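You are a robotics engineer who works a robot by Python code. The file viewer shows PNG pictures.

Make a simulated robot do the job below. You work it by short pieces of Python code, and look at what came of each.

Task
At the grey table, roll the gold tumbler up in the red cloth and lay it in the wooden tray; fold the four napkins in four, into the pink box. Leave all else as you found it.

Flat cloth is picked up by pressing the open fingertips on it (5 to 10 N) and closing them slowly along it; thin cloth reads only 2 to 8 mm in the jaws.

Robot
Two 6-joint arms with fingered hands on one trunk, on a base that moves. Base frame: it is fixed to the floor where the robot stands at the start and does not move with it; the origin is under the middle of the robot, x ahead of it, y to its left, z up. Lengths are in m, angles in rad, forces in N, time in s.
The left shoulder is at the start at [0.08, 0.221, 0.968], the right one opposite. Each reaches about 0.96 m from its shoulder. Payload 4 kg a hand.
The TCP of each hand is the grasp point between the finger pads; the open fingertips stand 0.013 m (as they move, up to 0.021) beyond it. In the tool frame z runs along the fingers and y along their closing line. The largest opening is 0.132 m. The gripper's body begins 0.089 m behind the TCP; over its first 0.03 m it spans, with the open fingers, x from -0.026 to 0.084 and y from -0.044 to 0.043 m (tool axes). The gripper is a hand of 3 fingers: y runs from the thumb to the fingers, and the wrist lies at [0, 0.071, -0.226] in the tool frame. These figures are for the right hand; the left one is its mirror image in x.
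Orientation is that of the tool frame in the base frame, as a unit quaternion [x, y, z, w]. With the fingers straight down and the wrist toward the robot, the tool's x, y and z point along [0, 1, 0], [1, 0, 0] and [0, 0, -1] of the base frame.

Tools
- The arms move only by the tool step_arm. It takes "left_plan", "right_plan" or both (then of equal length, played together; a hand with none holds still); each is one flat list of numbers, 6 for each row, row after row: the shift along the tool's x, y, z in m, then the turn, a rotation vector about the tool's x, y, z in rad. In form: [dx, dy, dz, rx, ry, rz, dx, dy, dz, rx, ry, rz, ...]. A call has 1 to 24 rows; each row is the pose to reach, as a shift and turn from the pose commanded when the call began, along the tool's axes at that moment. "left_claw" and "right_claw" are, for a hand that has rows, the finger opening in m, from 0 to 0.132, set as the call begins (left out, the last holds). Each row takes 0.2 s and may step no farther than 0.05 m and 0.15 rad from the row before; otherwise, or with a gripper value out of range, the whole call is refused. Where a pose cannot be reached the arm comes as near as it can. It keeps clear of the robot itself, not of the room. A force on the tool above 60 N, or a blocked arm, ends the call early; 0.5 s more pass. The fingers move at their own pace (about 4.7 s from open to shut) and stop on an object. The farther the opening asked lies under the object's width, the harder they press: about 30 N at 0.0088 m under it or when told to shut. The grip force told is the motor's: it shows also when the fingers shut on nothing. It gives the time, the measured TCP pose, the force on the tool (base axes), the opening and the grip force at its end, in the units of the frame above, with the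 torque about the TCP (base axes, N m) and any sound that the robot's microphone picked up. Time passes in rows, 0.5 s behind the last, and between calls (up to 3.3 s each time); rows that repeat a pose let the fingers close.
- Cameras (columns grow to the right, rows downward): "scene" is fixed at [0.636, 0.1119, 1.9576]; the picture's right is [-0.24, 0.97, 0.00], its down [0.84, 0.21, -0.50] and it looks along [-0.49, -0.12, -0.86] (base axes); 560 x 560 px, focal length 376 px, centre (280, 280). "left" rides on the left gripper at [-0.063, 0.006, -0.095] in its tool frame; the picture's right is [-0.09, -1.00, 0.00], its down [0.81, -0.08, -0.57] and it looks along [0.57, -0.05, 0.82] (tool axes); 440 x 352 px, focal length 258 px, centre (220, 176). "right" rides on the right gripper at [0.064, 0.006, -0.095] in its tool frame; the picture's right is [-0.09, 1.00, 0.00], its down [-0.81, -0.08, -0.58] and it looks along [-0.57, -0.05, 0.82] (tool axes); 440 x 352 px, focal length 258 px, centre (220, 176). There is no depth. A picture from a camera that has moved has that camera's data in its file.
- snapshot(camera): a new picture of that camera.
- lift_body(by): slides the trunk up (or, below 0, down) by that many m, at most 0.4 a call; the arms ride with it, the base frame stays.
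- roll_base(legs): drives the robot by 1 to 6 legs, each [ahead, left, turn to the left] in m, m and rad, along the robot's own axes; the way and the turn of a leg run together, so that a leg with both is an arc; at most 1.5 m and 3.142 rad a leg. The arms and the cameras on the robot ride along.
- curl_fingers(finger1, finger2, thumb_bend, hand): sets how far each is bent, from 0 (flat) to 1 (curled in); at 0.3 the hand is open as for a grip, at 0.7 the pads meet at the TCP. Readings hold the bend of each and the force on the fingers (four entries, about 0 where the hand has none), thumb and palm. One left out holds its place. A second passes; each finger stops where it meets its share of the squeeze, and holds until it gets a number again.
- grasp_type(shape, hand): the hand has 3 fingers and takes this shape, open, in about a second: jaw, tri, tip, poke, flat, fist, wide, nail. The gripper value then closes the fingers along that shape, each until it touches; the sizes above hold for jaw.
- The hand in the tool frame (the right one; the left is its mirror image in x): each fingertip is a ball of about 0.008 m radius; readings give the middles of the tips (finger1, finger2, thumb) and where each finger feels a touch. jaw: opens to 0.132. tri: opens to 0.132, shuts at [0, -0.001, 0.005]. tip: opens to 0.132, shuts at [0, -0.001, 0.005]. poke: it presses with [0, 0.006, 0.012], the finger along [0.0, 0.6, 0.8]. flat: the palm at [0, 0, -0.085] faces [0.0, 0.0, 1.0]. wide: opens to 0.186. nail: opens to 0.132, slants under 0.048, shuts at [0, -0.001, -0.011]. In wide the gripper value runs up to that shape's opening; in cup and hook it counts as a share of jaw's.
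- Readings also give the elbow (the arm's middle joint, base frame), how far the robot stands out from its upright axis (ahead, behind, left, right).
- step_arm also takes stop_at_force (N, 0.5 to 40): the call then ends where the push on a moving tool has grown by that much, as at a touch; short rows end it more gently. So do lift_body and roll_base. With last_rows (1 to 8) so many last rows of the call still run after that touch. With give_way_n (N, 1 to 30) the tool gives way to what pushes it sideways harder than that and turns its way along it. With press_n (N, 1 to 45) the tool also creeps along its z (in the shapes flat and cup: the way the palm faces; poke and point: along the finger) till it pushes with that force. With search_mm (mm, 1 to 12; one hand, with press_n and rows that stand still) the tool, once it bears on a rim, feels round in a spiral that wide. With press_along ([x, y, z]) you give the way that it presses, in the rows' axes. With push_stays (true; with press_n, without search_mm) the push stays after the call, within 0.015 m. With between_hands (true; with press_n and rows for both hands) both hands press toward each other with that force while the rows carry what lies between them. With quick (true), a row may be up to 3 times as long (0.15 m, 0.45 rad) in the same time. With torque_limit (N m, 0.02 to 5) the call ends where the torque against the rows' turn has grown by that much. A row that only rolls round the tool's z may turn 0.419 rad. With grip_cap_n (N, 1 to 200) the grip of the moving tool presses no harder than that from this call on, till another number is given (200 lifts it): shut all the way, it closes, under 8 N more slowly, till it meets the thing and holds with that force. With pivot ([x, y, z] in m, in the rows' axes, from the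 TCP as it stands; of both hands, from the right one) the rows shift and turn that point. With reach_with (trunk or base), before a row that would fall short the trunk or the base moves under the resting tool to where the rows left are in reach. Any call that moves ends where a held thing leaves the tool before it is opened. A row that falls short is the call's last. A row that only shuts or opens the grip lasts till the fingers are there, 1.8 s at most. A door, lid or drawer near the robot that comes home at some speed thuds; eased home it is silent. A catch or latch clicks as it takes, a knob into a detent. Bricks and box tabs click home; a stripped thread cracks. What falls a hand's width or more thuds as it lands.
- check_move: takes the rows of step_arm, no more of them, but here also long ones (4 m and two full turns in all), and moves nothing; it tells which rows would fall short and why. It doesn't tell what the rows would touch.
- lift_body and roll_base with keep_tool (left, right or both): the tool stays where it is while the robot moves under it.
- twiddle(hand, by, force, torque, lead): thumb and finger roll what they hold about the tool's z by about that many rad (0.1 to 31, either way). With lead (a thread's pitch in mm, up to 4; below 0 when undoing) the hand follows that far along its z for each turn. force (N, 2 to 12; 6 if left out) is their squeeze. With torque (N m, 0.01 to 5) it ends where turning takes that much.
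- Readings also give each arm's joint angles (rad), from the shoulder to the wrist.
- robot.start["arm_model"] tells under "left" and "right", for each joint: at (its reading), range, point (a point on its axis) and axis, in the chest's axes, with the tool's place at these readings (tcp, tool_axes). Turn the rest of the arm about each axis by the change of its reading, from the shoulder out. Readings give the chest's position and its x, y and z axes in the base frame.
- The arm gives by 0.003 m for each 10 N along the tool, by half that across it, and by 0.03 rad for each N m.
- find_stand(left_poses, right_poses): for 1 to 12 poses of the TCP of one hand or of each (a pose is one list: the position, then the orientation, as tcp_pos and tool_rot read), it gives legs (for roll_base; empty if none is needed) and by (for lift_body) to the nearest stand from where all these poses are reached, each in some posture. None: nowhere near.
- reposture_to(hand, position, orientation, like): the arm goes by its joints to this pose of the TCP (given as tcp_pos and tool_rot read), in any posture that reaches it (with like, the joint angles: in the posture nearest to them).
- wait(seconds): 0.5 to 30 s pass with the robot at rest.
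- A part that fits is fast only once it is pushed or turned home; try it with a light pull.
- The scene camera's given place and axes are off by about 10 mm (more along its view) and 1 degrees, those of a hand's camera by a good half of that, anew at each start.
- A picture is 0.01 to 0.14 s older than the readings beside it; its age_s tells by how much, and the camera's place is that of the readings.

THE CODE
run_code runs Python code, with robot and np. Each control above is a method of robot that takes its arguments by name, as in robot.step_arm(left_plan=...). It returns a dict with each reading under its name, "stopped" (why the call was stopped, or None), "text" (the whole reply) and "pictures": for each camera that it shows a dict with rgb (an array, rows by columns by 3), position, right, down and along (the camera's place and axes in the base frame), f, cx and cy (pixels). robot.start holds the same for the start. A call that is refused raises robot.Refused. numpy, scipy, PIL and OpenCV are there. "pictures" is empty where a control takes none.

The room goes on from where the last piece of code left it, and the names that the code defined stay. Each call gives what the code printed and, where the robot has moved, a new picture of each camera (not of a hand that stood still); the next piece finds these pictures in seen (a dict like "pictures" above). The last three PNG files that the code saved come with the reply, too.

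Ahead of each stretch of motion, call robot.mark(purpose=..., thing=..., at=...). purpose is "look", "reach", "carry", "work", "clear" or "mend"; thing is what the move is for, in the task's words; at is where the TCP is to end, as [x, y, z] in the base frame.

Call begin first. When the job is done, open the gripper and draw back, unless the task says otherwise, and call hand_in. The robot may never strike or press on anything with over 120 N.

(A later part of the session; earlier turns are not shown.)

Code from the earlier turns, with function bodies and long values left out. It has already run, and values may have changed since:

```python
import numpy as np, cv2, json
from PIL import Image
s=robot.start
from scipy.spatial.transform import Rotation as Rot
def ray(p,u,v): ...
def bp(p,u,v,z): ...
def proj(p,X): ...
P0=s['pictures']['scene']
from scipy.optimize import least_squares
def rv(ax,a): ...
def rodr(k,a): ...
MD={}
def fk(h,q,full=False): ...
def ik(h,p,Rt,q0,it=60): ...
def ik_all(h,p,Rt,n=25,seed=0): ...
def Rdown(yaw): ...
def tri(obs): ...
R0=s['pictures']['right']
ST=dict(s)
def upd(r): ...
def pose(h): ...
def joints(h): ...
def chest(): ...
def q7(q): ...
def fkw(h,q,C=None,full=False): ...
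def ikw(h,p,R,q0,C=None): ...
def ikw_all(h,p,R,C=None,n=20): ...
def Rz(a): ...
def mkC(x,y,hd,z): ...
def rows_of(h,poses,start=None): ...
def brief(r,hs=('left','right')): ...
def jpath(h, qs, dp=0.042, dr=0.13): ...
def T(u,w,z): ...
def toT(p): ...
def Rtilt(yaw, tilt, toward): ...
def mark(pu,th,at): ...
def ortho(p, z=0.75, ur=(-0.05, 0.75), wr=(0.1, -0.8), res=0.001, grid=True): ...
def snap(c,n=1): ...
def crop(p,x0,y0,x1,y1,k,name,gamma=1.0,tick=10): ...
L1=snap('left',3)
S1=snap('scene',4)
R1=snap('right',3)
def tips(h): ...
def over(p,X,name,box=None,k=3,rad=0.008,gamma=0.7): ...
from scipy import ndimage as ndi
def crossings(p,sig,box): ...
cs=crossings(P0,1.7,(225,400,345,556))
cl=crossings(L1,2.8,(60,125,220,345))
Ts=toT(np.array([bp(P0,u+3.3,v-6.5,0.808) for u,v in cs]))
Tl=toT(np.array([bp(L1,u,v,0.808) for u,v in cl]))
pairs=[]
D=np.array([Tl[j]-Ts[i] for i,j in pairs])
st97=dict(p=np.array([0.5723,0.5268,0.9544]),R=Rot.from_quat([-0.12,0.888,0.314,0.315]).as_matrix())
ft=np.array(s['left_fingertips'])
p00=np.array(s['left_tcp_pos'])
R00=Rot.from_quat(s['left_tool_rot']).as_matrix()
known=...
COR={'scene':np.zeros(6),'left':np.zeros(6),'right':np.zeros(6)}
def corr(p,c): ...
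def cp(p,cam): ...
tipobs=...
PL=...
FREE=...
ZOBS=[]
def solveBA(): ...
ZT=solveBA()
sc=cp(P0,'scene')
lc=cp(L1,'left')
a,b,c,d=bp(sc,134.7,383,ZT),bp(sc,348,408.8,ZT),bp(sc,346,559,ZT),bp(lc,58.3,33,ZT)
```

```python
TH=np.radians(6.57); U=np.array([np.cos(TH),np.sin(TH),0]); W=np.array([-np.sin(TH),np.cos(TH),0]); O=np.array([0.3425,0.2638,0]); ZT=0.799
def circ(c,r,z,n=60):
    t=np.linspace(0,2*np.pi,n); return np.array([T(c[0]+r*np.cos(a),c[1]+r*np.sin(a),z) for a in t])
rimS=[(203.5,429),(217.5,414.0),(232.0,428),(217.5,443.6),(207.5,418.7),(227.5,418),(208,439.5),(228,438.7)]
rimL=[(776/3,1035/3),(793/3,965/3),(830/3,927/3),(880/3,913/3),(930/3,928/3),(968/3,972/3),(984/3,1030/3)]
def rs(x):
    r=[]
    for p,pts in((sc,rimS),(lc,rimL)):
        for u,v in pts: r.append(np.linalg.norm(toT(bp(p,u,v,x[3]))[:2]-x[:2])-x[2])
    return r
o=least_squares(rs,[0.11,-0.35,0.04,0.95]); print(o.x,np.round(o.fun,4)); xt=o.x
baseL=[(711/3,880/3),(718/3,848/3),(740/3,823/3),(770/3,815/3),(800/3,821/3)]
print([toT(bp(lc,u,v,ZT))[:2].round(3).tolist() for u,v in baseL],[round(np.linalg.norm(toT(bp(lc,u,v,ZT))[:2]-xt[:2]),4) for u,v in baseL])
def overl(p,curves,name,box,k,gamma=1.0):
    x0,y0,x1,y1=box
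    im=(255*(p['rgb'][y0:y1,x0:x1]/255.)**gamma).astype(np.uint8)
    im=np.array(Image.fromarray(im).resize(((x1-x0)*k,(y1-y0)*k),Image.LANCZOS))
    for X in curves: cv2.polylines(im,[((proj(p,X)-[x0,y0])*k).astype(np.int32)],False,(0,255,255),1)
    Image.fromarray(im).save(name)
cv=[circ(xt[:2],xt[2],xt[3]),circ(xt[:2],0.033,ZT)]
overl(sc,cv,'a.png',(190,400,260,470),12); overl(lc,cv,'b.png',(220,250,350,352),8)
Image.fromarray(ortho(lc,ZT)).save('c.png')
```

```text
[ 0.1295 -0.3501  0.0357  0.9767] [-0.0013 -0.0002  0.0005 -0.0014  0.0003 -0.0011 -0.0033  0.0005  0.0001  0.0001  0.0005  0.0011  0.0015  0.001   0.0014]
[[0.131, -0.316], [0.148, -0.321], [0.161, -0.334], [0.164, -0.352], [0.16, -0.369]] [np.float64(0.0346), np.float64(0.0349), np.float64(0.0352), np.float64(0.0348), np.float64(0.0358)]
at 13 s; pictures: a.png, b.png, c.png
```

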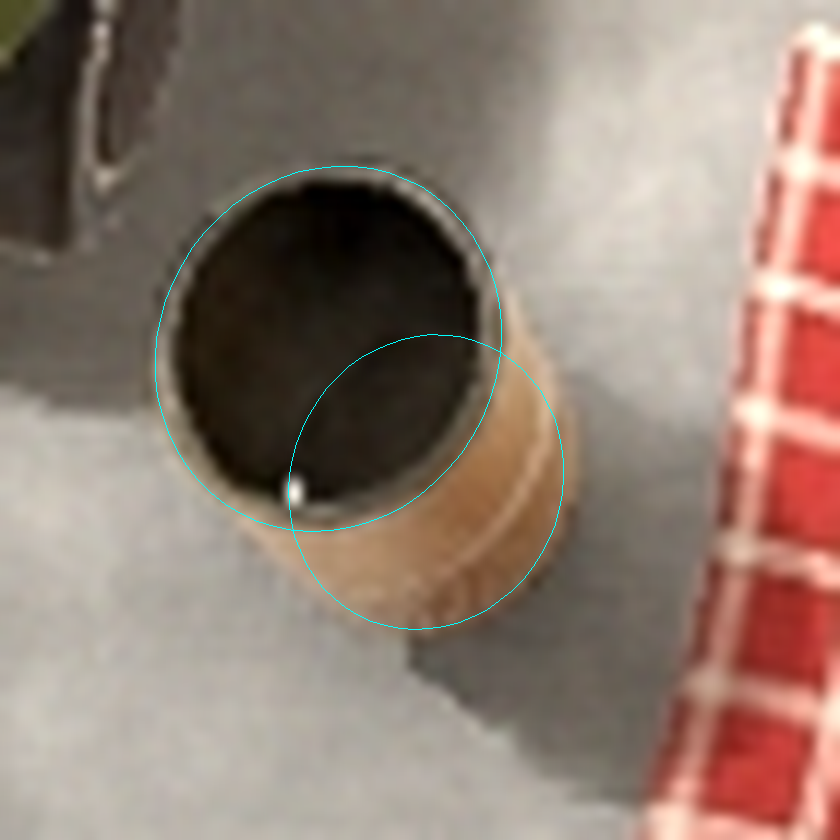

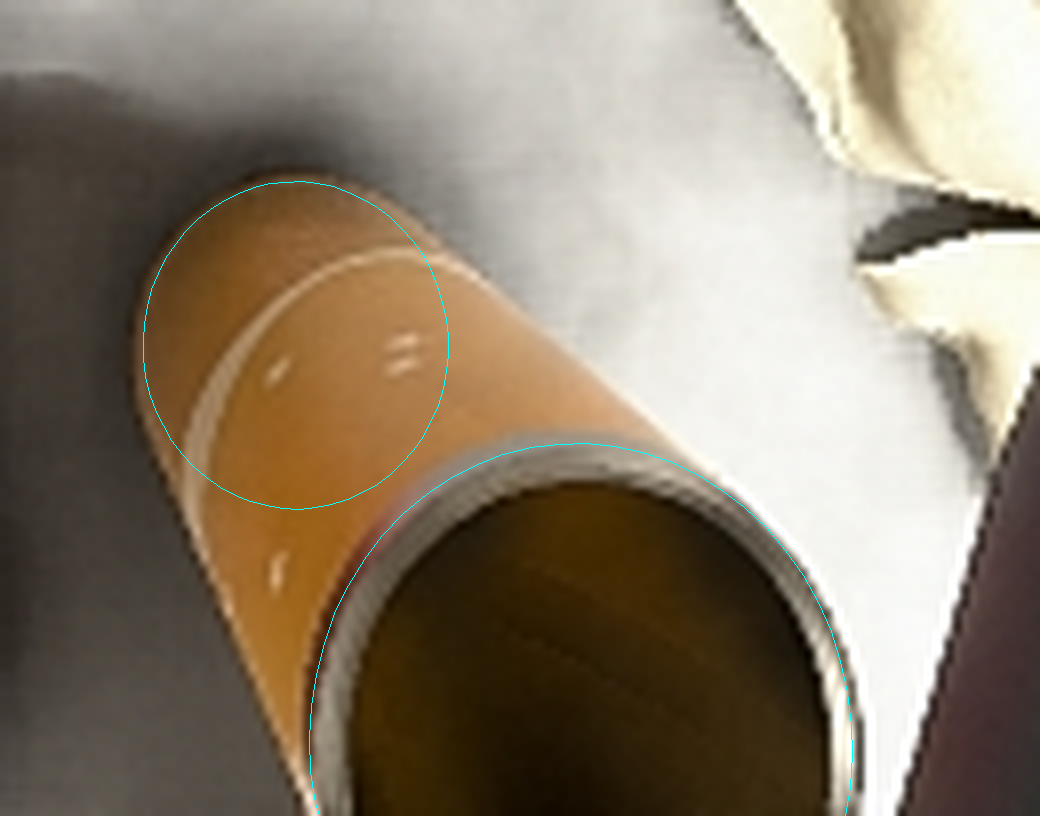

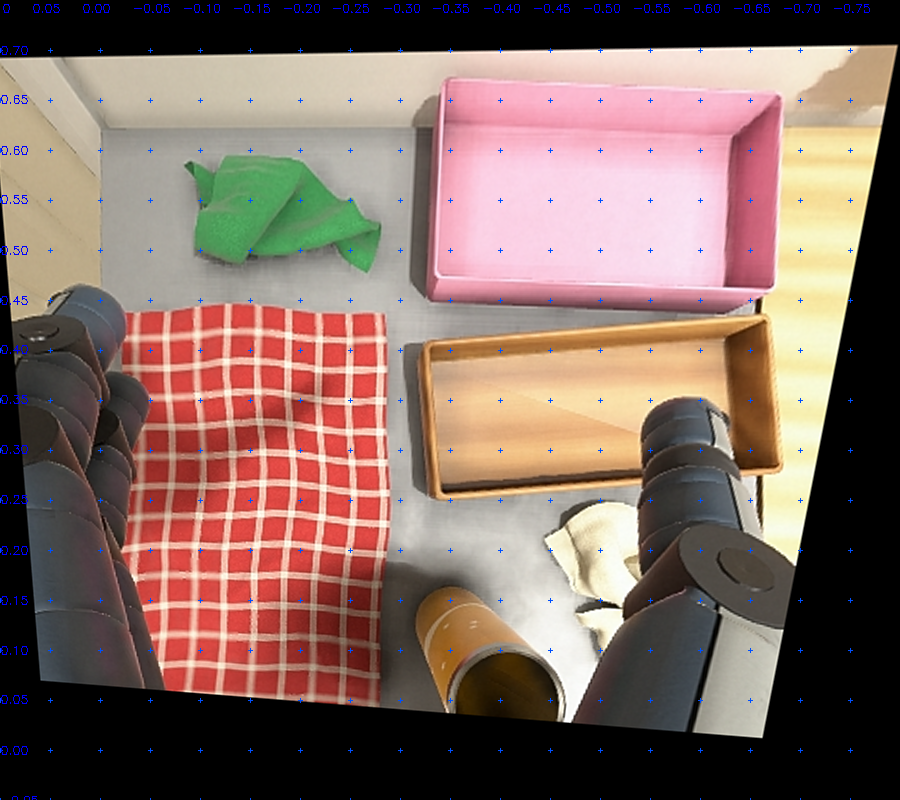

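```python
rc=cp(R1,'right'); rc0=cp(R0,'right')
crop(R1,230,10,300,70,12,'a.png'); crop(R0,270,110,350,200,10,'b.png')
for uv in [(253,39),(256,45),(254,50),(272,177)]: print(toT(bp(rc,*uv,0)))
print('robot',toT([0,0,0]))
for uv in [(285,403),(262,400),(240,390),(231,370),(310,402),(327,392),(336,365),(337,345)]: print(uv,bp(sc,*uv,0.15),bp(sc,*uv,0.22))
def RT(y,z):
    # tool axes from y and z given in table axes
    y=np.array(y,float); z=np.array(z,float); z/=np.linalg.norm(z); y-=z*(y@z); y/=np.linalg.norm(y)
    return Rz(TH)@np.stack([np.cross(y,z),y,z],1)
def CT(u,w,z,hd=0): return (T(u,w,z),Rz(TH+hd))
for C,nm in((chest(),'now'),(CT(-0.28,-0.22,1.37),'fwd')):
  print(nm)
  for h in('right','left'):
    for sgn in (1,-1):
      for ys in (1,-1):
        b=np.radians(30)
        Rg=RT([ys,0,0],[0,sgn*np.cos(b),-np.sin(b)]); Rl=RT([ys,0,0],[0,-sgn*np.sin(b),-np.cos(b)])
        print(h,sgn,ys,[q.round(2).tolist() for q in ikw_all(h,T(0.13,-0.35,0.9),Rg,C,12)],'->',[q.round(2).tolist() for q in ikw_all(h,T(0.2,-0.15,0.838),Rl,C,12)])
```

```text
[ 0.0096 -0.6191  0.    ]
[ 0.0212 -0.6507  0.    ]
[ 0.0075 -0.6725  0.    ]
[ 0.0182 -1.5322  0.    ]
robot [-0.3704 -0.2229  0.    ]
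(285, 403) [0.2178 0.054  0.15  ] [0.2342 0.0563 0.22  ]
(262, 400) [ 0.2294 -0.0551  0.15  ] [ 0.2454 -0.0487  0.22  ]
(240, 390) [ 0.2082 -0.1698  0.15  ] [ 0.225  -0.1589  0.22  ]
(231, 370) [ 0.1242 -0.2407  0.15  ] [ 0.1442 -0.2271  0.22  ]
(310, 402) [0.186  0.1682 0.15  ] [0.2036 0.166  0.22  ]
(327, 392) [0.1211 0.2388 0.15  ] [0.1412 0.2339 0.22  ]
(336, 365) [-0.0212  0.2604  0.15  ] [0.0044 0.2547 0.22  ]
(337, 345) [-0.1271  0.2493  0.15  ] [-0.0975  0.244   0.22  ]
now
right 1 1 [] -> []
right 1 -1 [[0.13, 0.01, 1.73, -2.09, 1.17, 0.03]] -> [[-0.87, 0.7, 0.77, 2.3, 1.29, 0.73], [-0.87, 0.7, 0.77, -0.84, -1.29, -2.42]]
right -1 1 [] -> [[-0.43, 0.74, 0.69, -2.48, 1.98, -2.92], [-0.43, 0.74, 0.69, 0.66, -1.98, 0.22]]
right -1 -1 [[-0.79, 0.26, 1.41, 1.97, 1.52, 0.22]] -> [[-0.52, 0.28, 1.45, 0.13, -0.89, -2.58]]
left 1 1 [] -> []
left 1 -1 [[-0.91, 0.85, 0.43, 2.02, 1.68, 0.73], [-0.91, 0.85, 0.43, -1.12, -1.68, -2.42]] -> [[0.05, 0.04, 1.76, 0.41, -1.05, -2.95], [0.05, 0.04, 1.76, -2.73, 1.05, 0.19]]
left -1 1 [] -> []
left -1 -1 [[-0.3, -0.07, 1.82, 0.59, -0.68, -2.56], [-0.3, -0.07, 1.82, -2.55, 0.68, 0.58]] -> [[-0.45, 0.23, 1.52, 2.39, 1.35, 0.39]]
fwd
right 1 1 [] -> []
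right 1 -1 [[0.38, -0.27, 1.99, -2.04, 1.28, -0.05]] -> [[-0.88, 0.39, 1.27, 2.31, 1.52, 0.67], [-0.88, 0.39, 1.27, -0.83, -1.52, -2.47]]
right -1 1 [] -> []
right -1 -1 [[-0.83, 0.02, 1.71, 1.95, 1.69, 0.23]] -> [[-0.49, -0.01, 1.8, 0.04, -0.95, -2.46]]
left 1 1 [] -> []
left 1 -1 [[-1.13, 0.72, 0.66, 2.04, 1.82, 0.68], [-1.12, 0.72, 0.66, -1.1, -1.82, -2.47]] -> [[-0.11, -0.12, 1.92, 0.37, -1.03, -2.9], [-0.11, -0.12, 1.92, -2.77, 1.03, 0.25]]
left -1 1 [[-0.37, 0.13, 1.57, 1.2, -1.99, 0.33], [-0.37, 0.13, 1.57, -1.94, 1.99, -2.81]] -> []
left -1 -1 [[-0.54, -0.21, 1.94, 0.44, -0.61, -2.39], [-0.54, -0.21, 1.94, -2.71, 0.61, 0.75]] -> [[-0.67, 0.11, 1.66, 2.36, 1.44, 0.45]]
at 13 s; pictures: a.png, b.png
```

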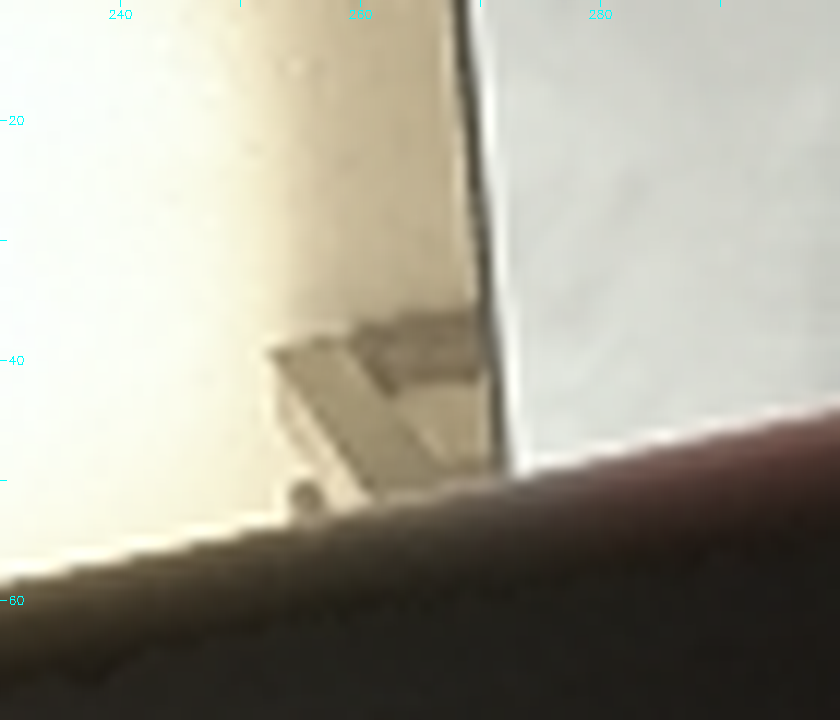

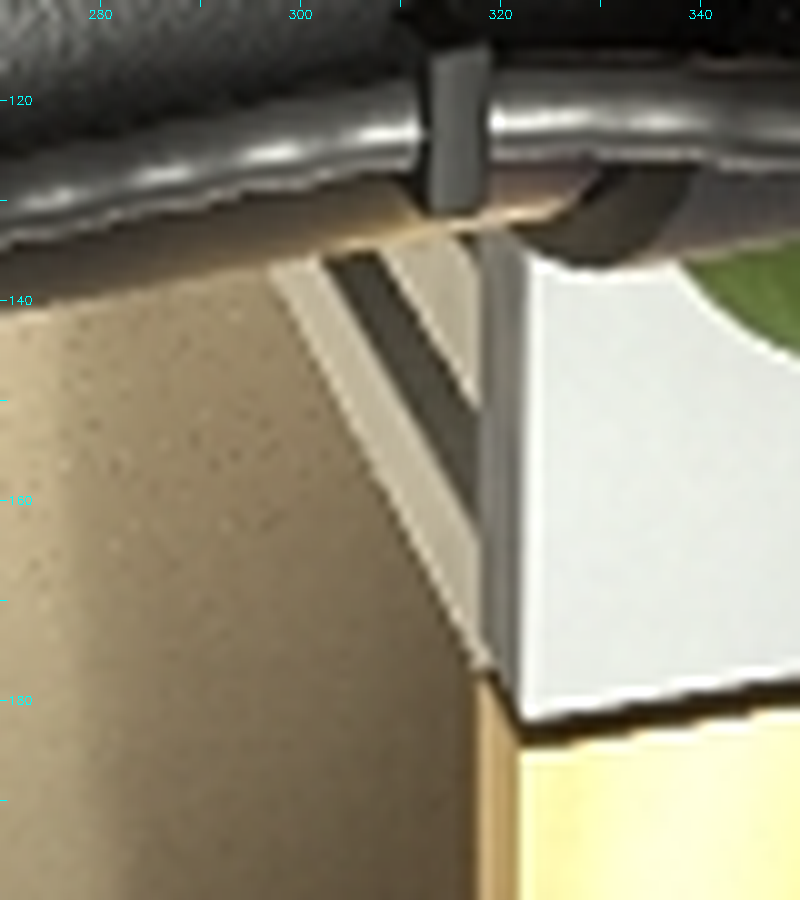

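```python
def quat(R): return [float(x) for x in Rot.from_matrix(R).as_quat()]
pR=T(0.2,-0.6,1.2); RR=Rtilt(TH+np.radians(270),np.radians(48),TH)
sol=ikw_all('right',pR,RR); print([q.round(2).tolist() for q in sol])
qB=[q for q in sol if q[4]>0][0]
qa=joints('right')
print([toT(fkw('right',qa+(qB-qa)*t)[0]).round(2).tolist() for t in np.linspace(0,1,9)])
mark('reach','red cloth',pR)
r=upd(robot.reposture_to(hand='right',position=[float(x) for x in pR],orientation=quat(RR),like=q7(qB))); brief(r)
R2=snap('right',3)
Image.fromarray(R2['rgb']).resize((1320,1056),Image.LANCZOS).save('a.png')
```

```text
[[0.45, 0.53, 2.14, -1.97, 1.98, -1.55], [0.45, 0.53, 2.14, 1.17, -1.98, 1.59]]
[[-0.12, -0.45, 1.43], [-0.1, -0.41, 1.41], [-0.06, -0.38, 1.4], [-0.01, -0.37, 1.39], [0.05, -0.38, 1.37], [0.11, -0.41, 1.34], [0.16, -0.46, 1.31], [0.19, -0.53, 1.26], [0.2, -0.6, 1.2]]
Traceback (most recent call last):
  File "code16", line 9, in <module>
    r=upd(robot.reposture_to(hand='right',position=[float(x) for x in pR],orientation=quat(RR),like=q7(qB))); brief(r)
          ~~~~~~~~~~~~~~~~~~^^^^^^^^^^^^^^^^^^^^^^^^^^^^^^^^^^^^^^^^^^^^^^^^^^^^^^^^^^^^^^^^^^^^^^^^^^^^^^^
Refused: it found no way there; nothing moved
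at 13 s; pictures: scene
```

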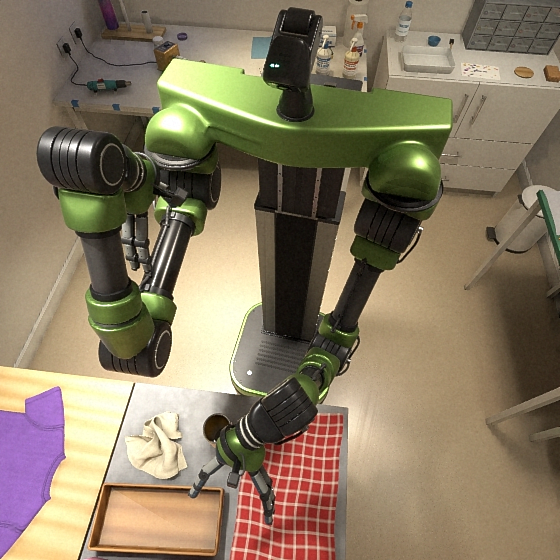

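```python
pR=T(0.22,-0.56,1.17); RR=Rtilt(TH+np.radians(262),np.radians(50),TH)
qB,e=ikw('right',pR,RR,qB); print(qB,e)
qm=(qa+qB)/2+[0,-0.05,-0.15,0,-0.25,0]
ps,qs=jpath('right',[qa,qm,qB],dp=0.048,dr=0.145)
print(len(ps),[toT(p).round(2).tolist() for p,R in ps])
print(robot.check_move(right_plan=rows_of('right',ps[:24]))['text'])
```

```text
[ 0.3493  0.4086  2.1724 -2.0744  1.7762 -1.5335] 8.837474216901403e-08
20 [[-0.12, -0.44, 1.43], [-0.12, -0.42, 1.43], [-0.12, -0.4, 1.43], [-0.11, -0.38, 1.44], [-0.09, -0.37, 1.44], [-0.07, -0.35, 1.44], [-0.05, -0.34, 1.44], [-0.02, -0.33, 1.44], [0.02, -0.32, 1.43], [0.05, -0.32, 1.42], [0.09, -0.33, 1.4], [0.12, -0.34, 1.38], [0.15, -0.36, 1.35], [0.18, -0.38, 1.33], [0.2, -0.4, 1.3], [0.22, -0.43, 1.27], [0.23, -0.46, 1.24], [0.23, -0.5, 1.22], [0.23, -0.53, 1.19], [0.22, -0.56, 1.17]]
every row is in reach
right fingertips at the last pose, as now bent (base frame): [[0.641, -0.341, 1.169], [0.625, -0.339, 1.151], [0.629, -0.192, 1.176]]
at 13 s; pictures: scene
```

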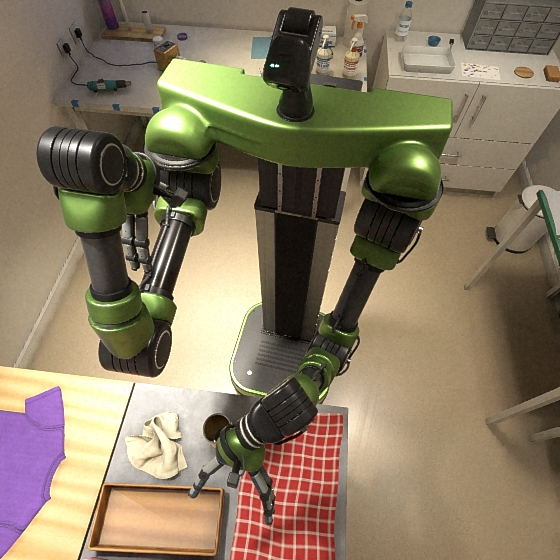

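```python
mark('reach','red cloth',pR)
r=upd(robot.step_arm(right_plan=rows_of('right',ps))); brief(r)
R2=snap('right',3)
Image.fromarray(R2['rgb']).resize((1320,1056),Image.LANCZOS).save('a.png')
```

```text
t 18.2 stopped None base [0.0003, 0.0003, 0.0] chest [0.0038, -0.0009, 1.3672] {}
  left [0.6525, 0.0286, 1.148] [-0.001, 0.923, 0.0, 0.384] F [0.7, 2.5, -0.3] open 0.1319 grip 0.0 q [-0.288, 0.461, 0.0, 2.077, 0.48, -1.613, 1.82]
  right [0.6276, -0.2664, 1.1706] [0.907, -0.012, 0.418, -0.053] F [-1.5, 1.0, -1.3] open 0.1319 grip 0.1 q [0.344, 0.414, 0.0, 2.175, -2.079, 1.777, -1.527]
at 18 s; pictures: scene, right, a.png
```

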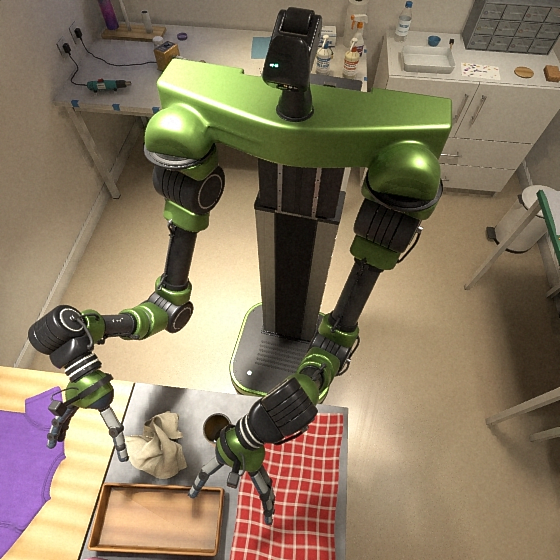

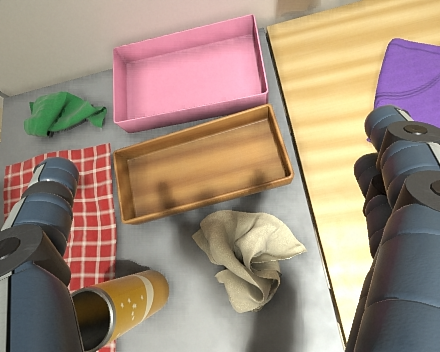

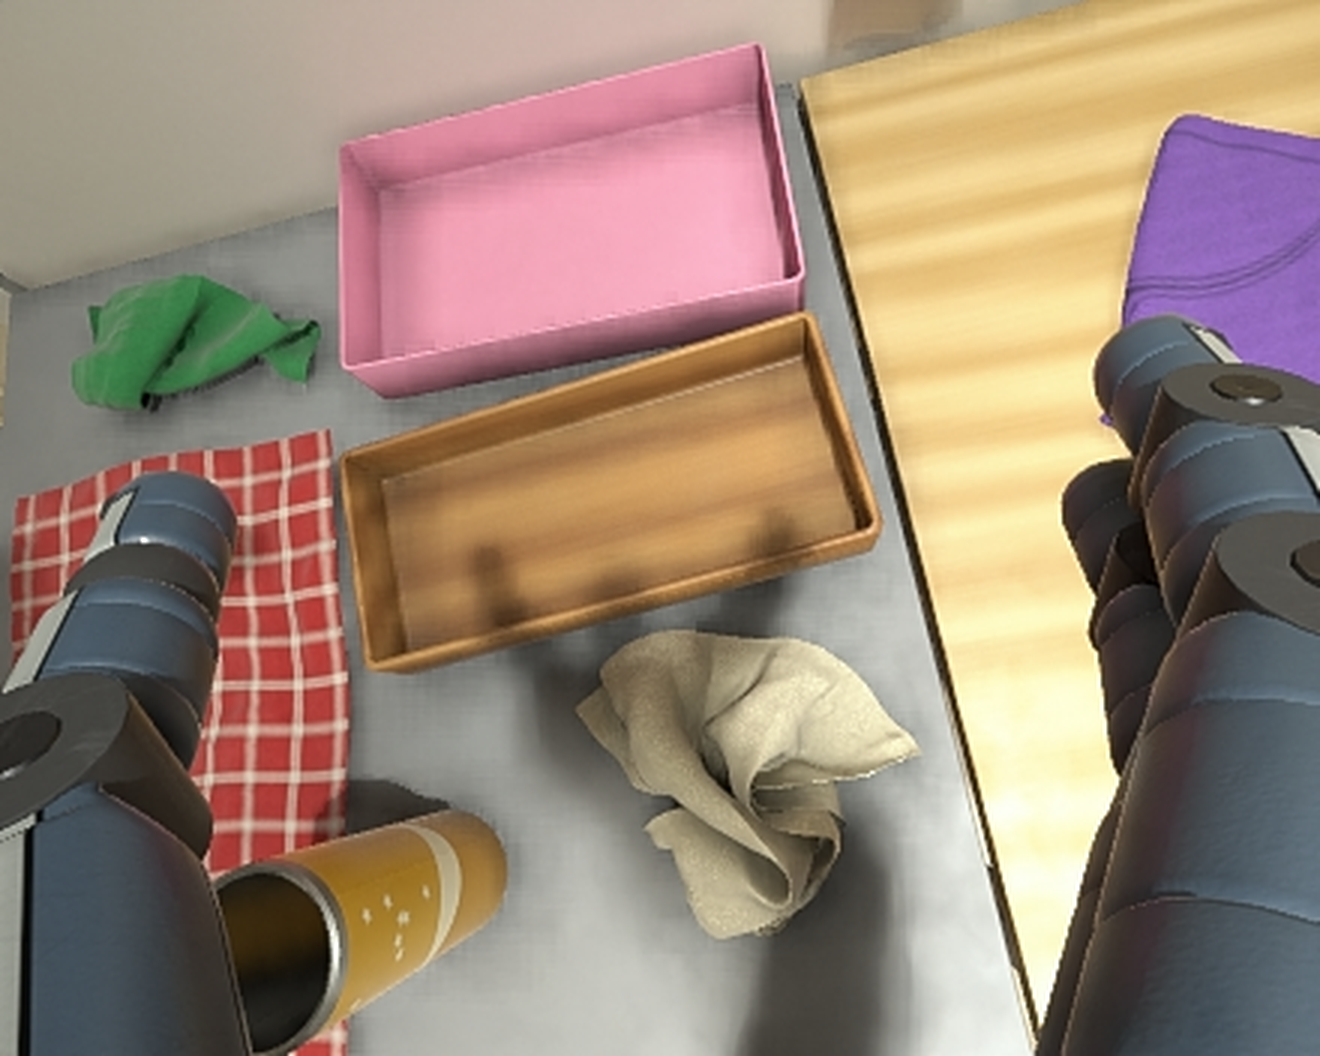

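```python
crop(R2,180,195,320,325,8,'a.png',1.0); crop(R2,10,80,120,150,10,'b.png',0.8)
rc=cp(R2,'right')
a=ortho(rc,ZT,grid=False).astype(float); b=ortho(lc,ZT,grid=False).astype(float)
Image.fromarray((0.5*a+0.5*b).astype(np.uint8)).save('c.png')
```

```text
at 18 s; pictures: a.png, b.png, c.png
```

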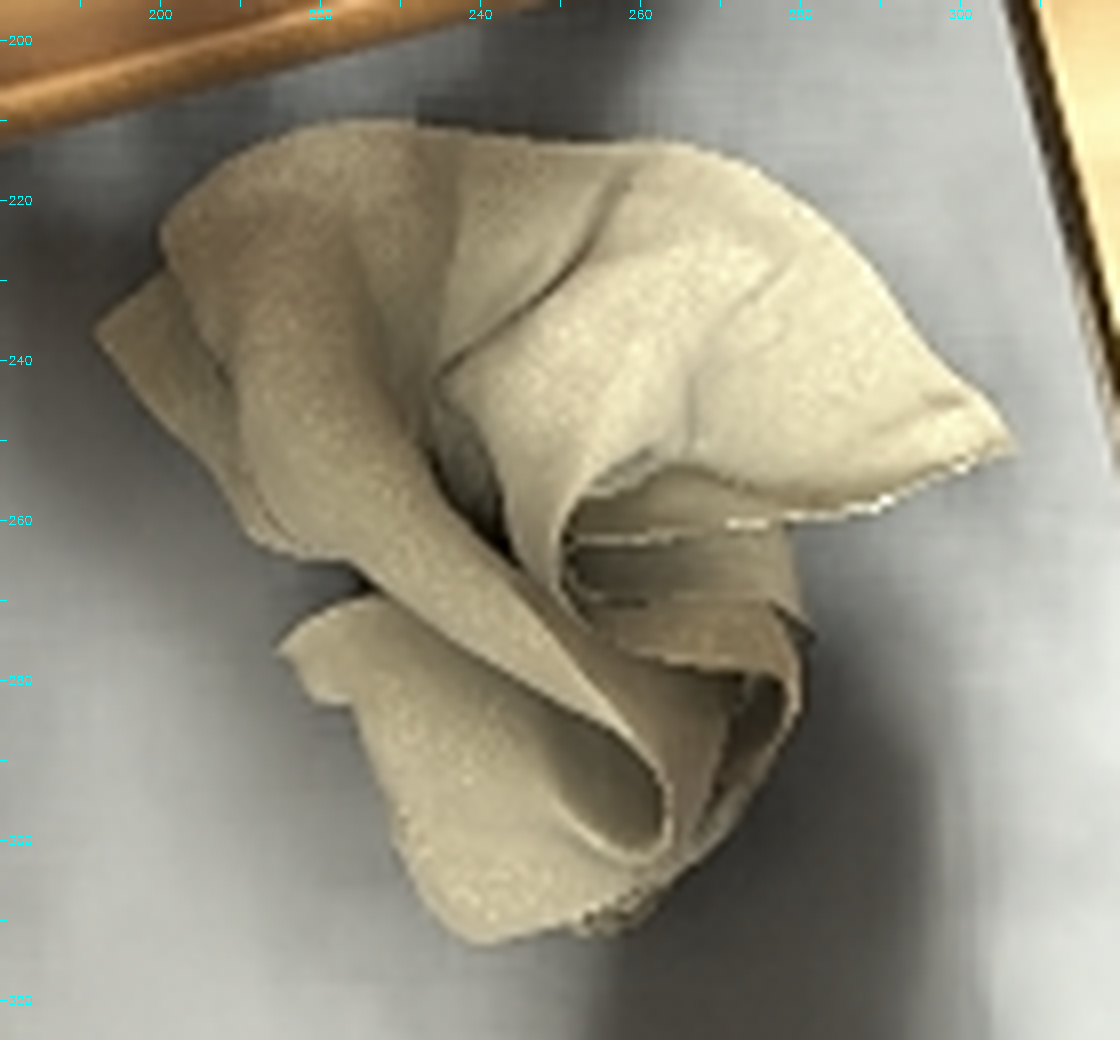

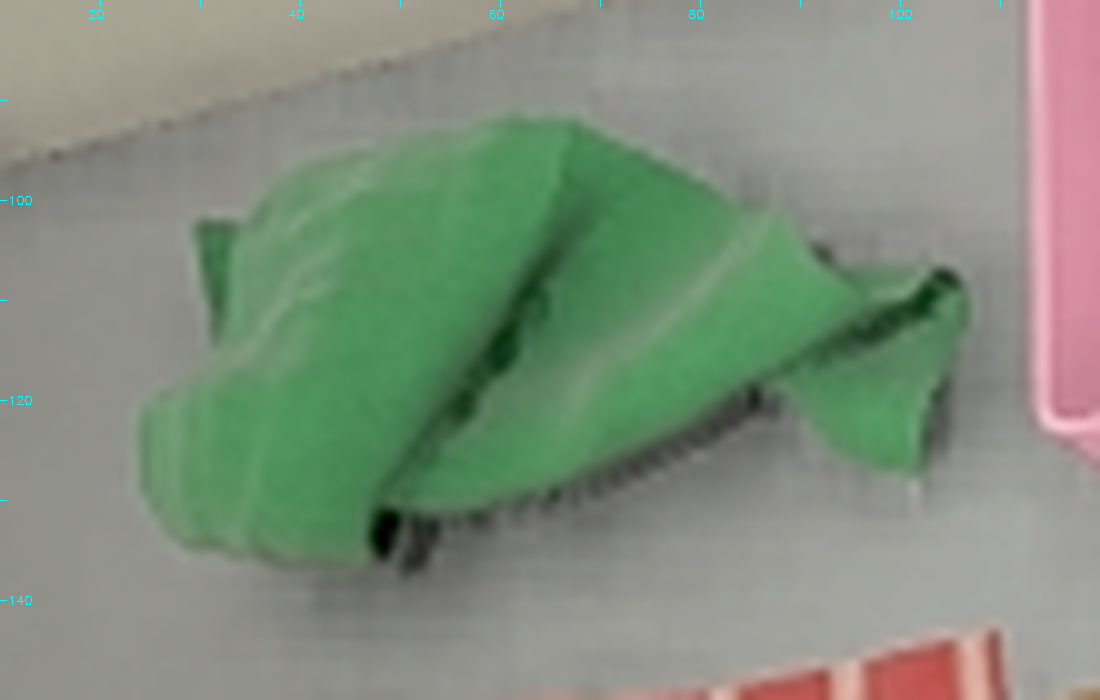

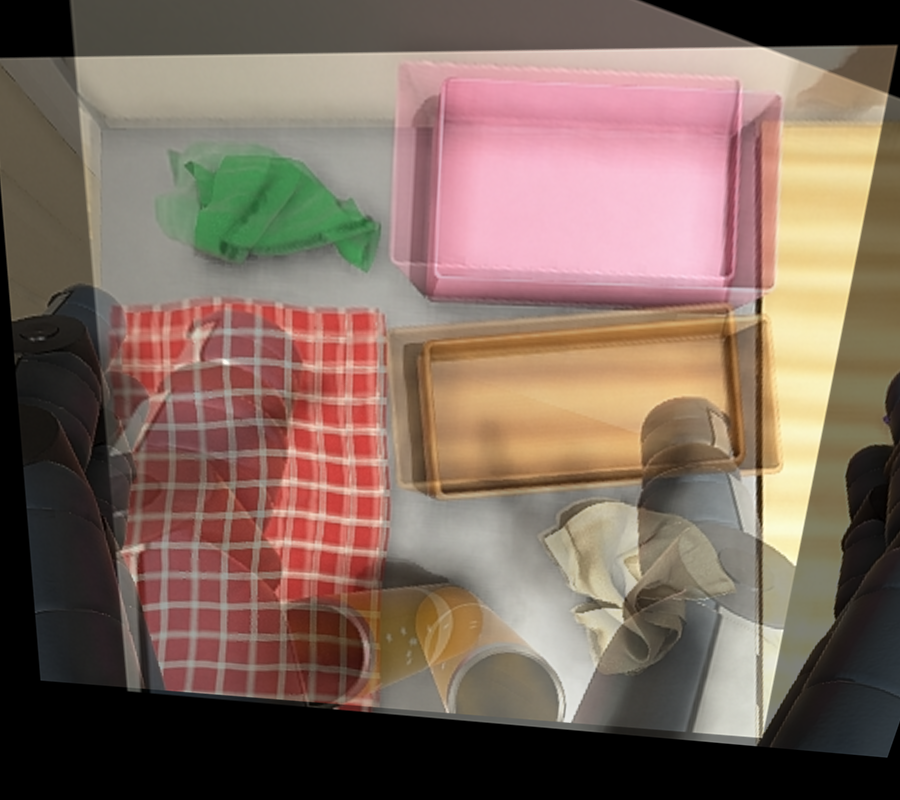

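```python
crop(P0,40,0,250,130,6,'a.png',1.0); crop(P0,230,0,400,130,7,'b.png',1.0); crop(S1,480,150,560,460,3,'c.png',0.8)
for nm,uv in [('green tbl leg',(466,288)),('leg2',(488,422)),('leg3',(531,437)),('cab',(362,183)),('craft leg',(116,197))]: print(nm,toT(bp(sc,*uv,0)))
print(toT(bp(sc,539,192,0.8)),toT(bp(sc,559,245,0.8)), [toT(bp(sc,*uv,0.8)) for uv in [(252,36),(288,35),(288,58),(251,58)]])
```

```text
green tbl leg [-0.9922  0.8245  0.    ]
leg2 [-0.2107  0.8251  0.    ]
leg3 [-0.1636  1.024   0.    ]
cab [-1.8068  0.1924  0.    ]
craft leg [-1.4513 -1.531   0.    ]
[-0.9995  0.7934  0.8   ] [-0.7168  0.803   0.8   ] [array([-2.1114, -0.622 ,  0.8   ]), array([-2.1522, -0.4088,  0.8   ]), array([-1.8998, -0.3822,  0.8   ]), array([-1.8719, -0.5904,  0.8   ])]
at 18 s; pictures: a.png, b.png, c.png
```

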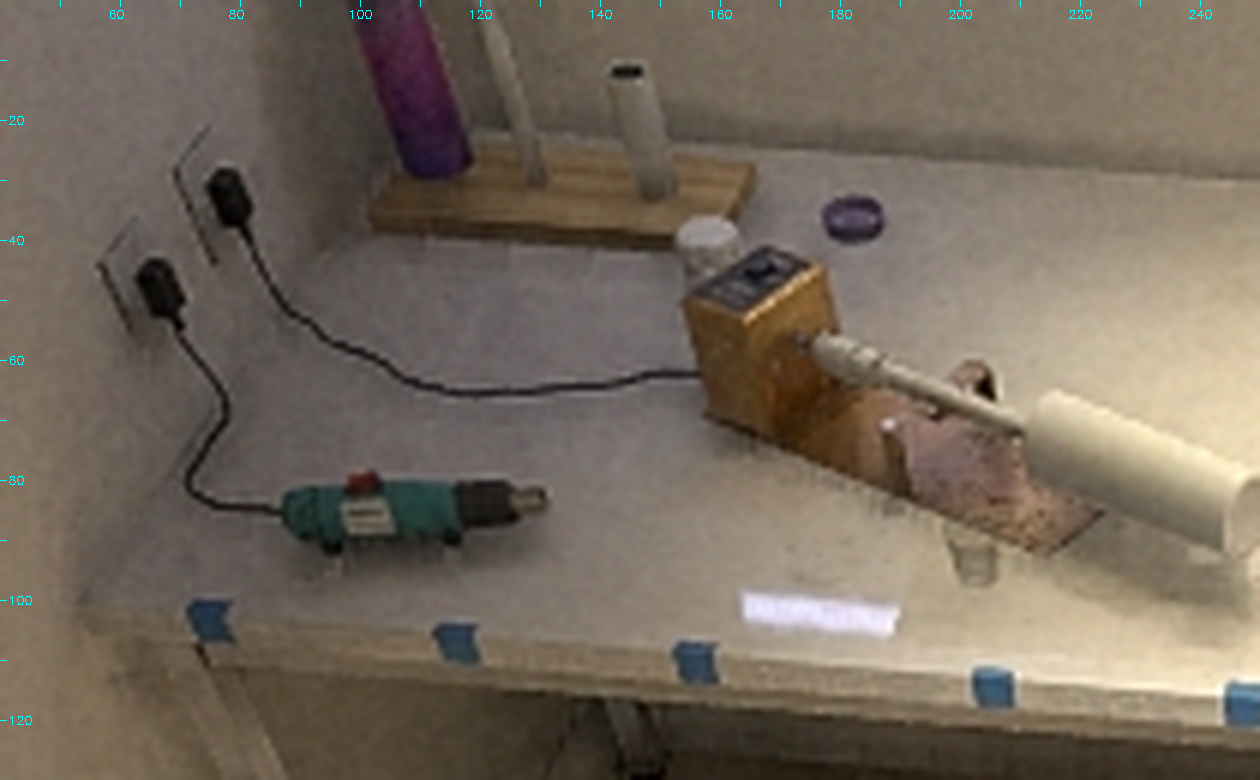

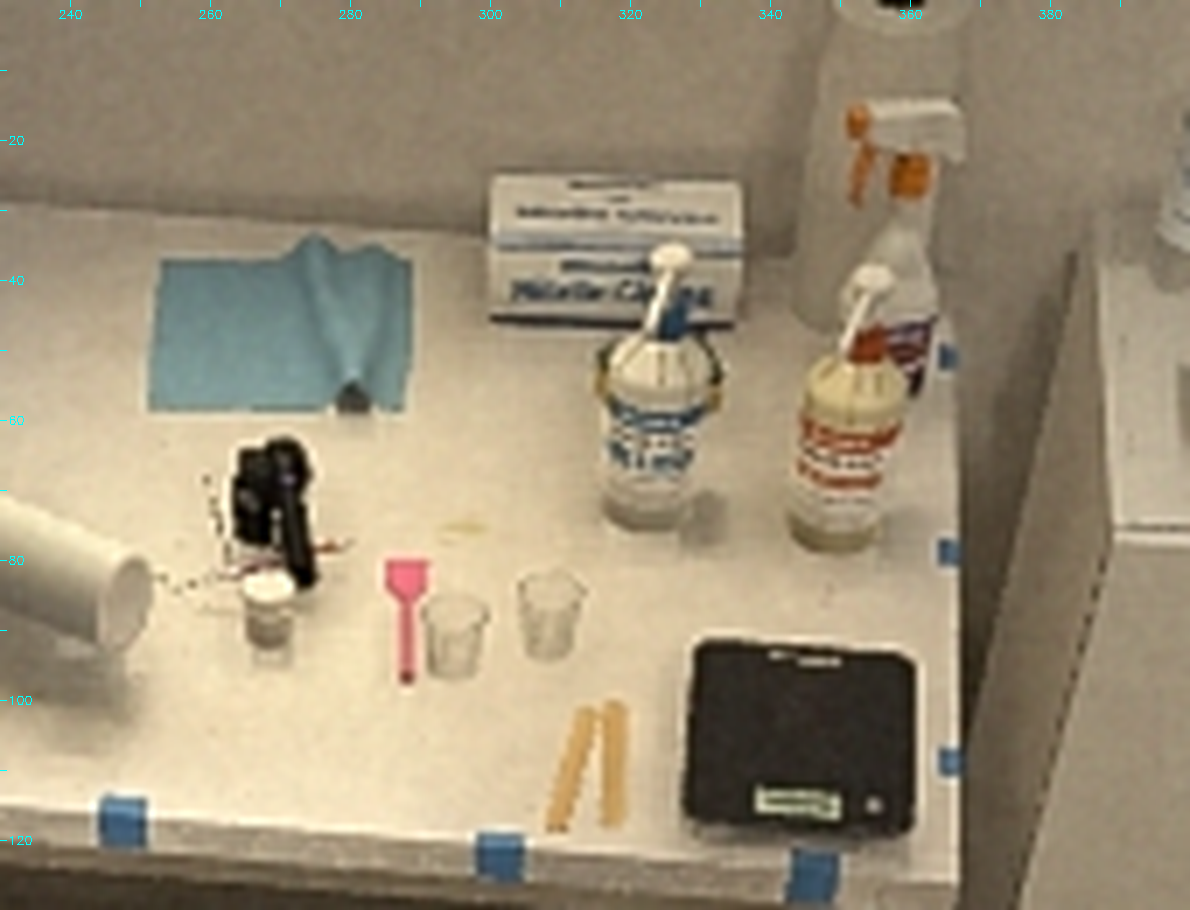

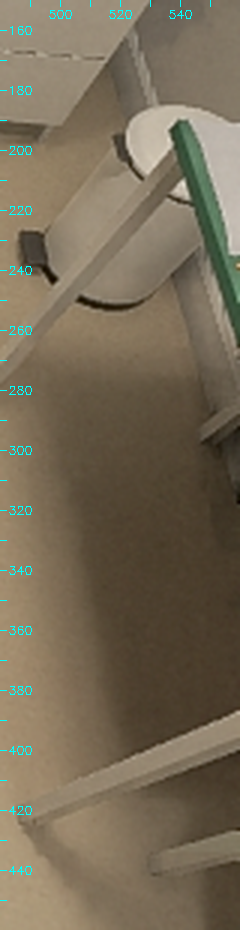

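```python
def camtool(h,p):
    pt,Rt=pose(h); A=np.stack([p['right'],p['down'],p['along']],1)
    return Rt.T@(p['position']-pt),Rt.T@A
CAM={'left':camtool('left',cp(snap('left'),'left')),'right':camtool('right',cp(R2,'right'))}
print(CAM)
def camat(h,p,R):
    o,A=CAM[h]; B=R@A
    return dict(position=p+R@o,right=B[:,0],down=B[:,1],along=B[:,2],f=257.7,cx=220.,cy=176.)
ql=joints('left')
tg=np.array([T(-1.0,0.8,0.8),T(-1.0,1.35,0.8),T(0.55,1.0,0.85),T(0.55,1.35,0.85),T(-0.2,0.8,0.8)])
def cost(q):
    p,R=fkw('left',q); c=camat('left',p,R); uv=proj(c,tg)
    r=list(np.maximum(0,np.abs(uv[:,0]-220)-200)/10)+list(np.maximum(0,np.abs(uv[:,1]-105)-75)/10)
    r+=list((q-ql)*[1.5,1,1,0.5,0.5,0.5])+[max(0,1.4-c['position'][2])*20]
    return r
m=MD['left']
o=least_squares(cost,[1.0,0.4,2.1,0.0,-0.9,1.8],bounds=(m['lo']+0.15,m['hi']-0.15)); qv=o.x
p,R=fkw('left',qv); c=camat('left',p,R); print(qv,toT(p),toT(c['position']),proj(c,tg))
ps,qs=jpath('left',[ql,qv],dp=0.048,dr=0.145); print(len(ps),[toT(p).round(2).tolist() for p,R in ps])
```

```text
{'left': (array([-0.0652,  0.0041, -0.0943]), array([[-0.0912,  0.8076,  0.5826],
       [-0.9958, -0.0738, -0.0537],
       [-0.0004, -0.5851,  0.811 ]])), 'right': (array([ 0.0612,  0.0103, -0.0952]), array([[-0.1017, -0.8122, -0.5745],
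       [ 0.9948, -0.081 , -0.0615],
       [ 0.0033, -0.5777,  0.8163]]))}
[-0.1636  0.6377  2.101  -1.1209 -1.8089  1.7799] [0.1867 0.0917 1.3206] [0.2152 0.0127 1.3987] [[ 19.9108 180.0698]
 [ 69.1799 114.2082]
 [356.434   62.8721]
 [332.3423  29.952 ]
 [171.8591 147.1014]]
12 [[0.3, -0.23, 1.15], [0.31, -0.2, 1.16], [0.32, -0.16, 1.18], [0.32, -0.13, 1.19], [0.32, -0.09, 1.2], [0.31, -0.06, 1.22], [0.3, -0.02, 1.23], [0.28, 0.01, 1.25], [0.26, 0.03, 1.27], [0.24, 0.06, 1.29], [0.22, 0.08, 1.3], [0.19, 0.09, 1.32]]
at 18 s; pictures: none, as the robot has not moved
```

```python
mark('look','four napkins',ps[-1][0])
r=upd(robot.step_arm(left_plan=rows_of('left',ps))); brief(r)
L2=snap('left',4)
Image.fromarray(L2['rgb']).resize((1320,1056),Image.LANCZOS).save('a.png')
```

```text
t 22.1 stopped None base [0.0003, 0.0003, 0.0] chest [0.0039, -0.0006, 1.3672] {}
  left [0.5192, 0.378, 1.3195] [-0.491, 0.591, 0.566, 0.298] F [2.4, -1.8, -0.9] open 0.1319 grip 0.0 q [-0.162, 0.637, 0.0, 2.105, -1.121, -1.808, 1.775]
  right [0.6275, -0.266, 1.1707] [0.907, -0.012, 0.418, -0.053] F [-1.5, 0.9, -1.2] open 0.1319 grip 0.0 q [0.344, 0.414, 0.0, 2.175, -2.079, 1.777, -1.527]
at 22 s; pictures: scene, left, a.png
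```

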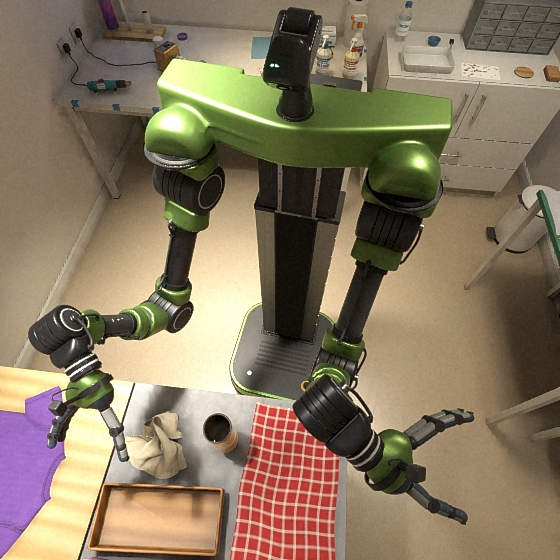

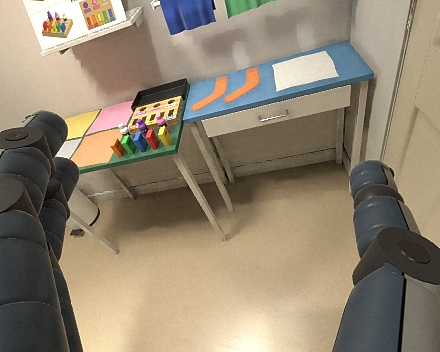

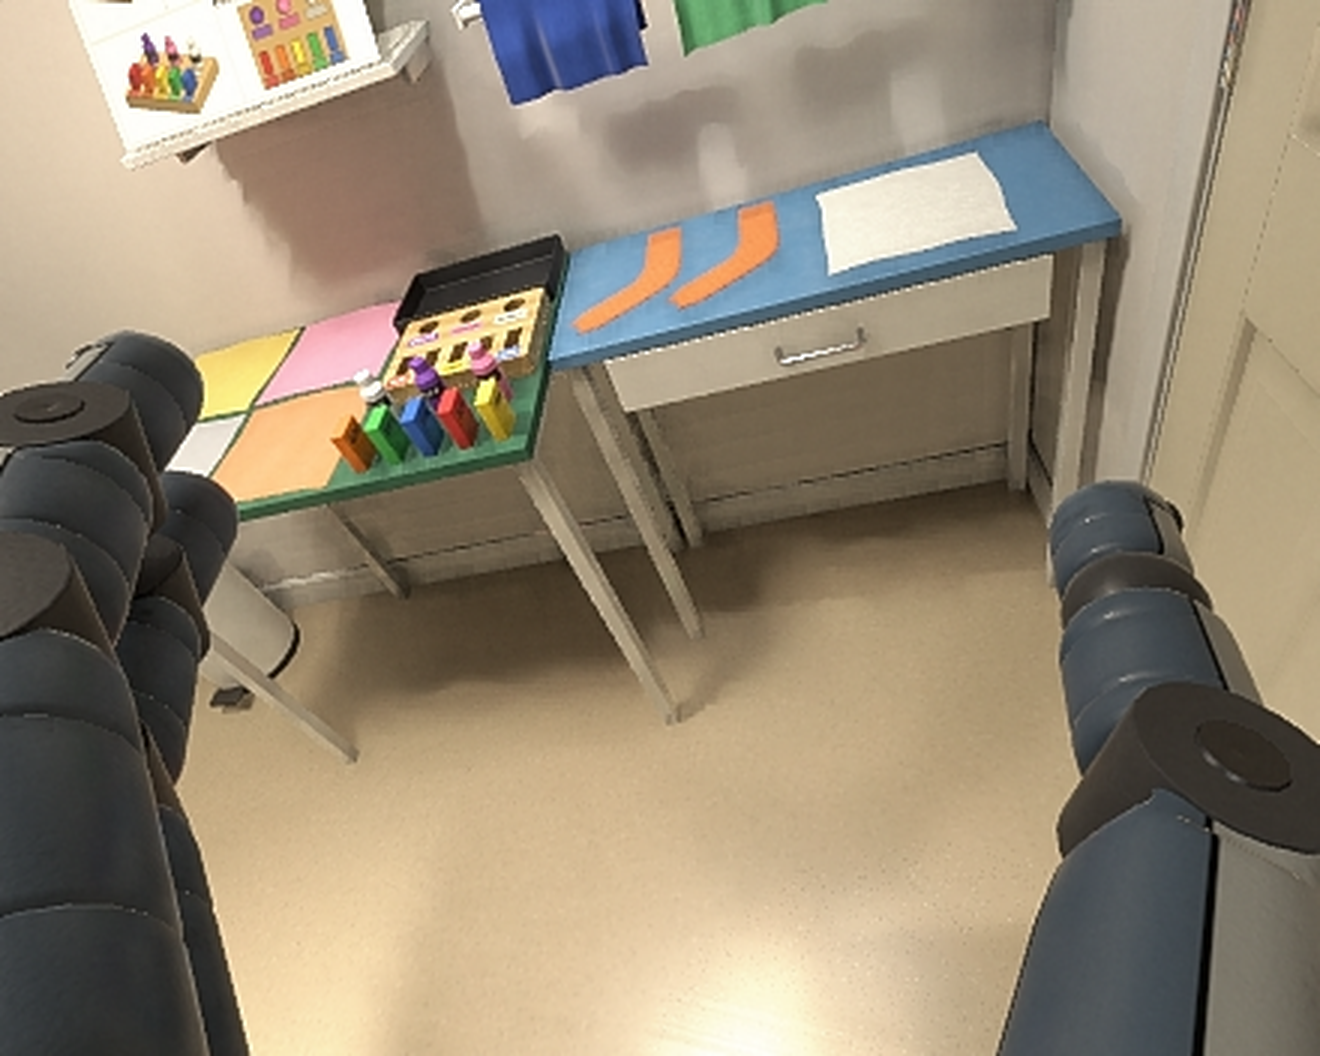

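```python
L2=snap('left',10); l2=cp(L2,'left')
crop(L2,50,70,200,185,9,'a.png',1.0); crop(L2,170,30,380,130,6,'b.png',1.0)
for uv in [(678/3,720/3),(354/3,760/3),(697/3,637/3),(405/3,597/3),(695/3,545/3),(1018/3,488/3)]: print(toT(bp(l2,*uv,0)))
for z in (0.7,0.75,0.8,0.85): print(z,toT(bp(l2,528/3,446/3,z)),toT(bp(l2,568/3,255/3,z)),toT(bp(sc,539,192,z)))
Image.fromarray(ortho(l2,0.78,ur=(-1.1,-0.1),wr=(1.6,0.7))).save('c.png')
```

```text
[-0.1976  0.8131  0.    ]
[-0.9805  0.8102  0.    ]
[-0.1569  1.0145  0.    ]
[-0.9851  1.2868  0.    ]
[-0.1625  1.2914  0.    ]
[0.5935 1.293  0.    ]
0.7 [-0.2418  0.9189  0.7   ] [-0.2489  1.5226  0.7   ] [-1.1091  0.8771  0.7   ]
0.75 [-0.2087  0.8541  0.75  ] [-0.2154  1.4145  0.75  ] [-1.0543  0.8353  0.75  ]
0.8 [-0.1756  0.7893  0.8   ] [-0.1818  1.3064  0.8   ] [-0.9995  0.7934  0.8   ]
0.85 [-0.1425  0.7245  0.85  ] [-0.1482  1.1982  0.85  ] [-0.9447  0.7516  0.85  ]
at 22 s; pictures: a.png, b.png, c.png
```

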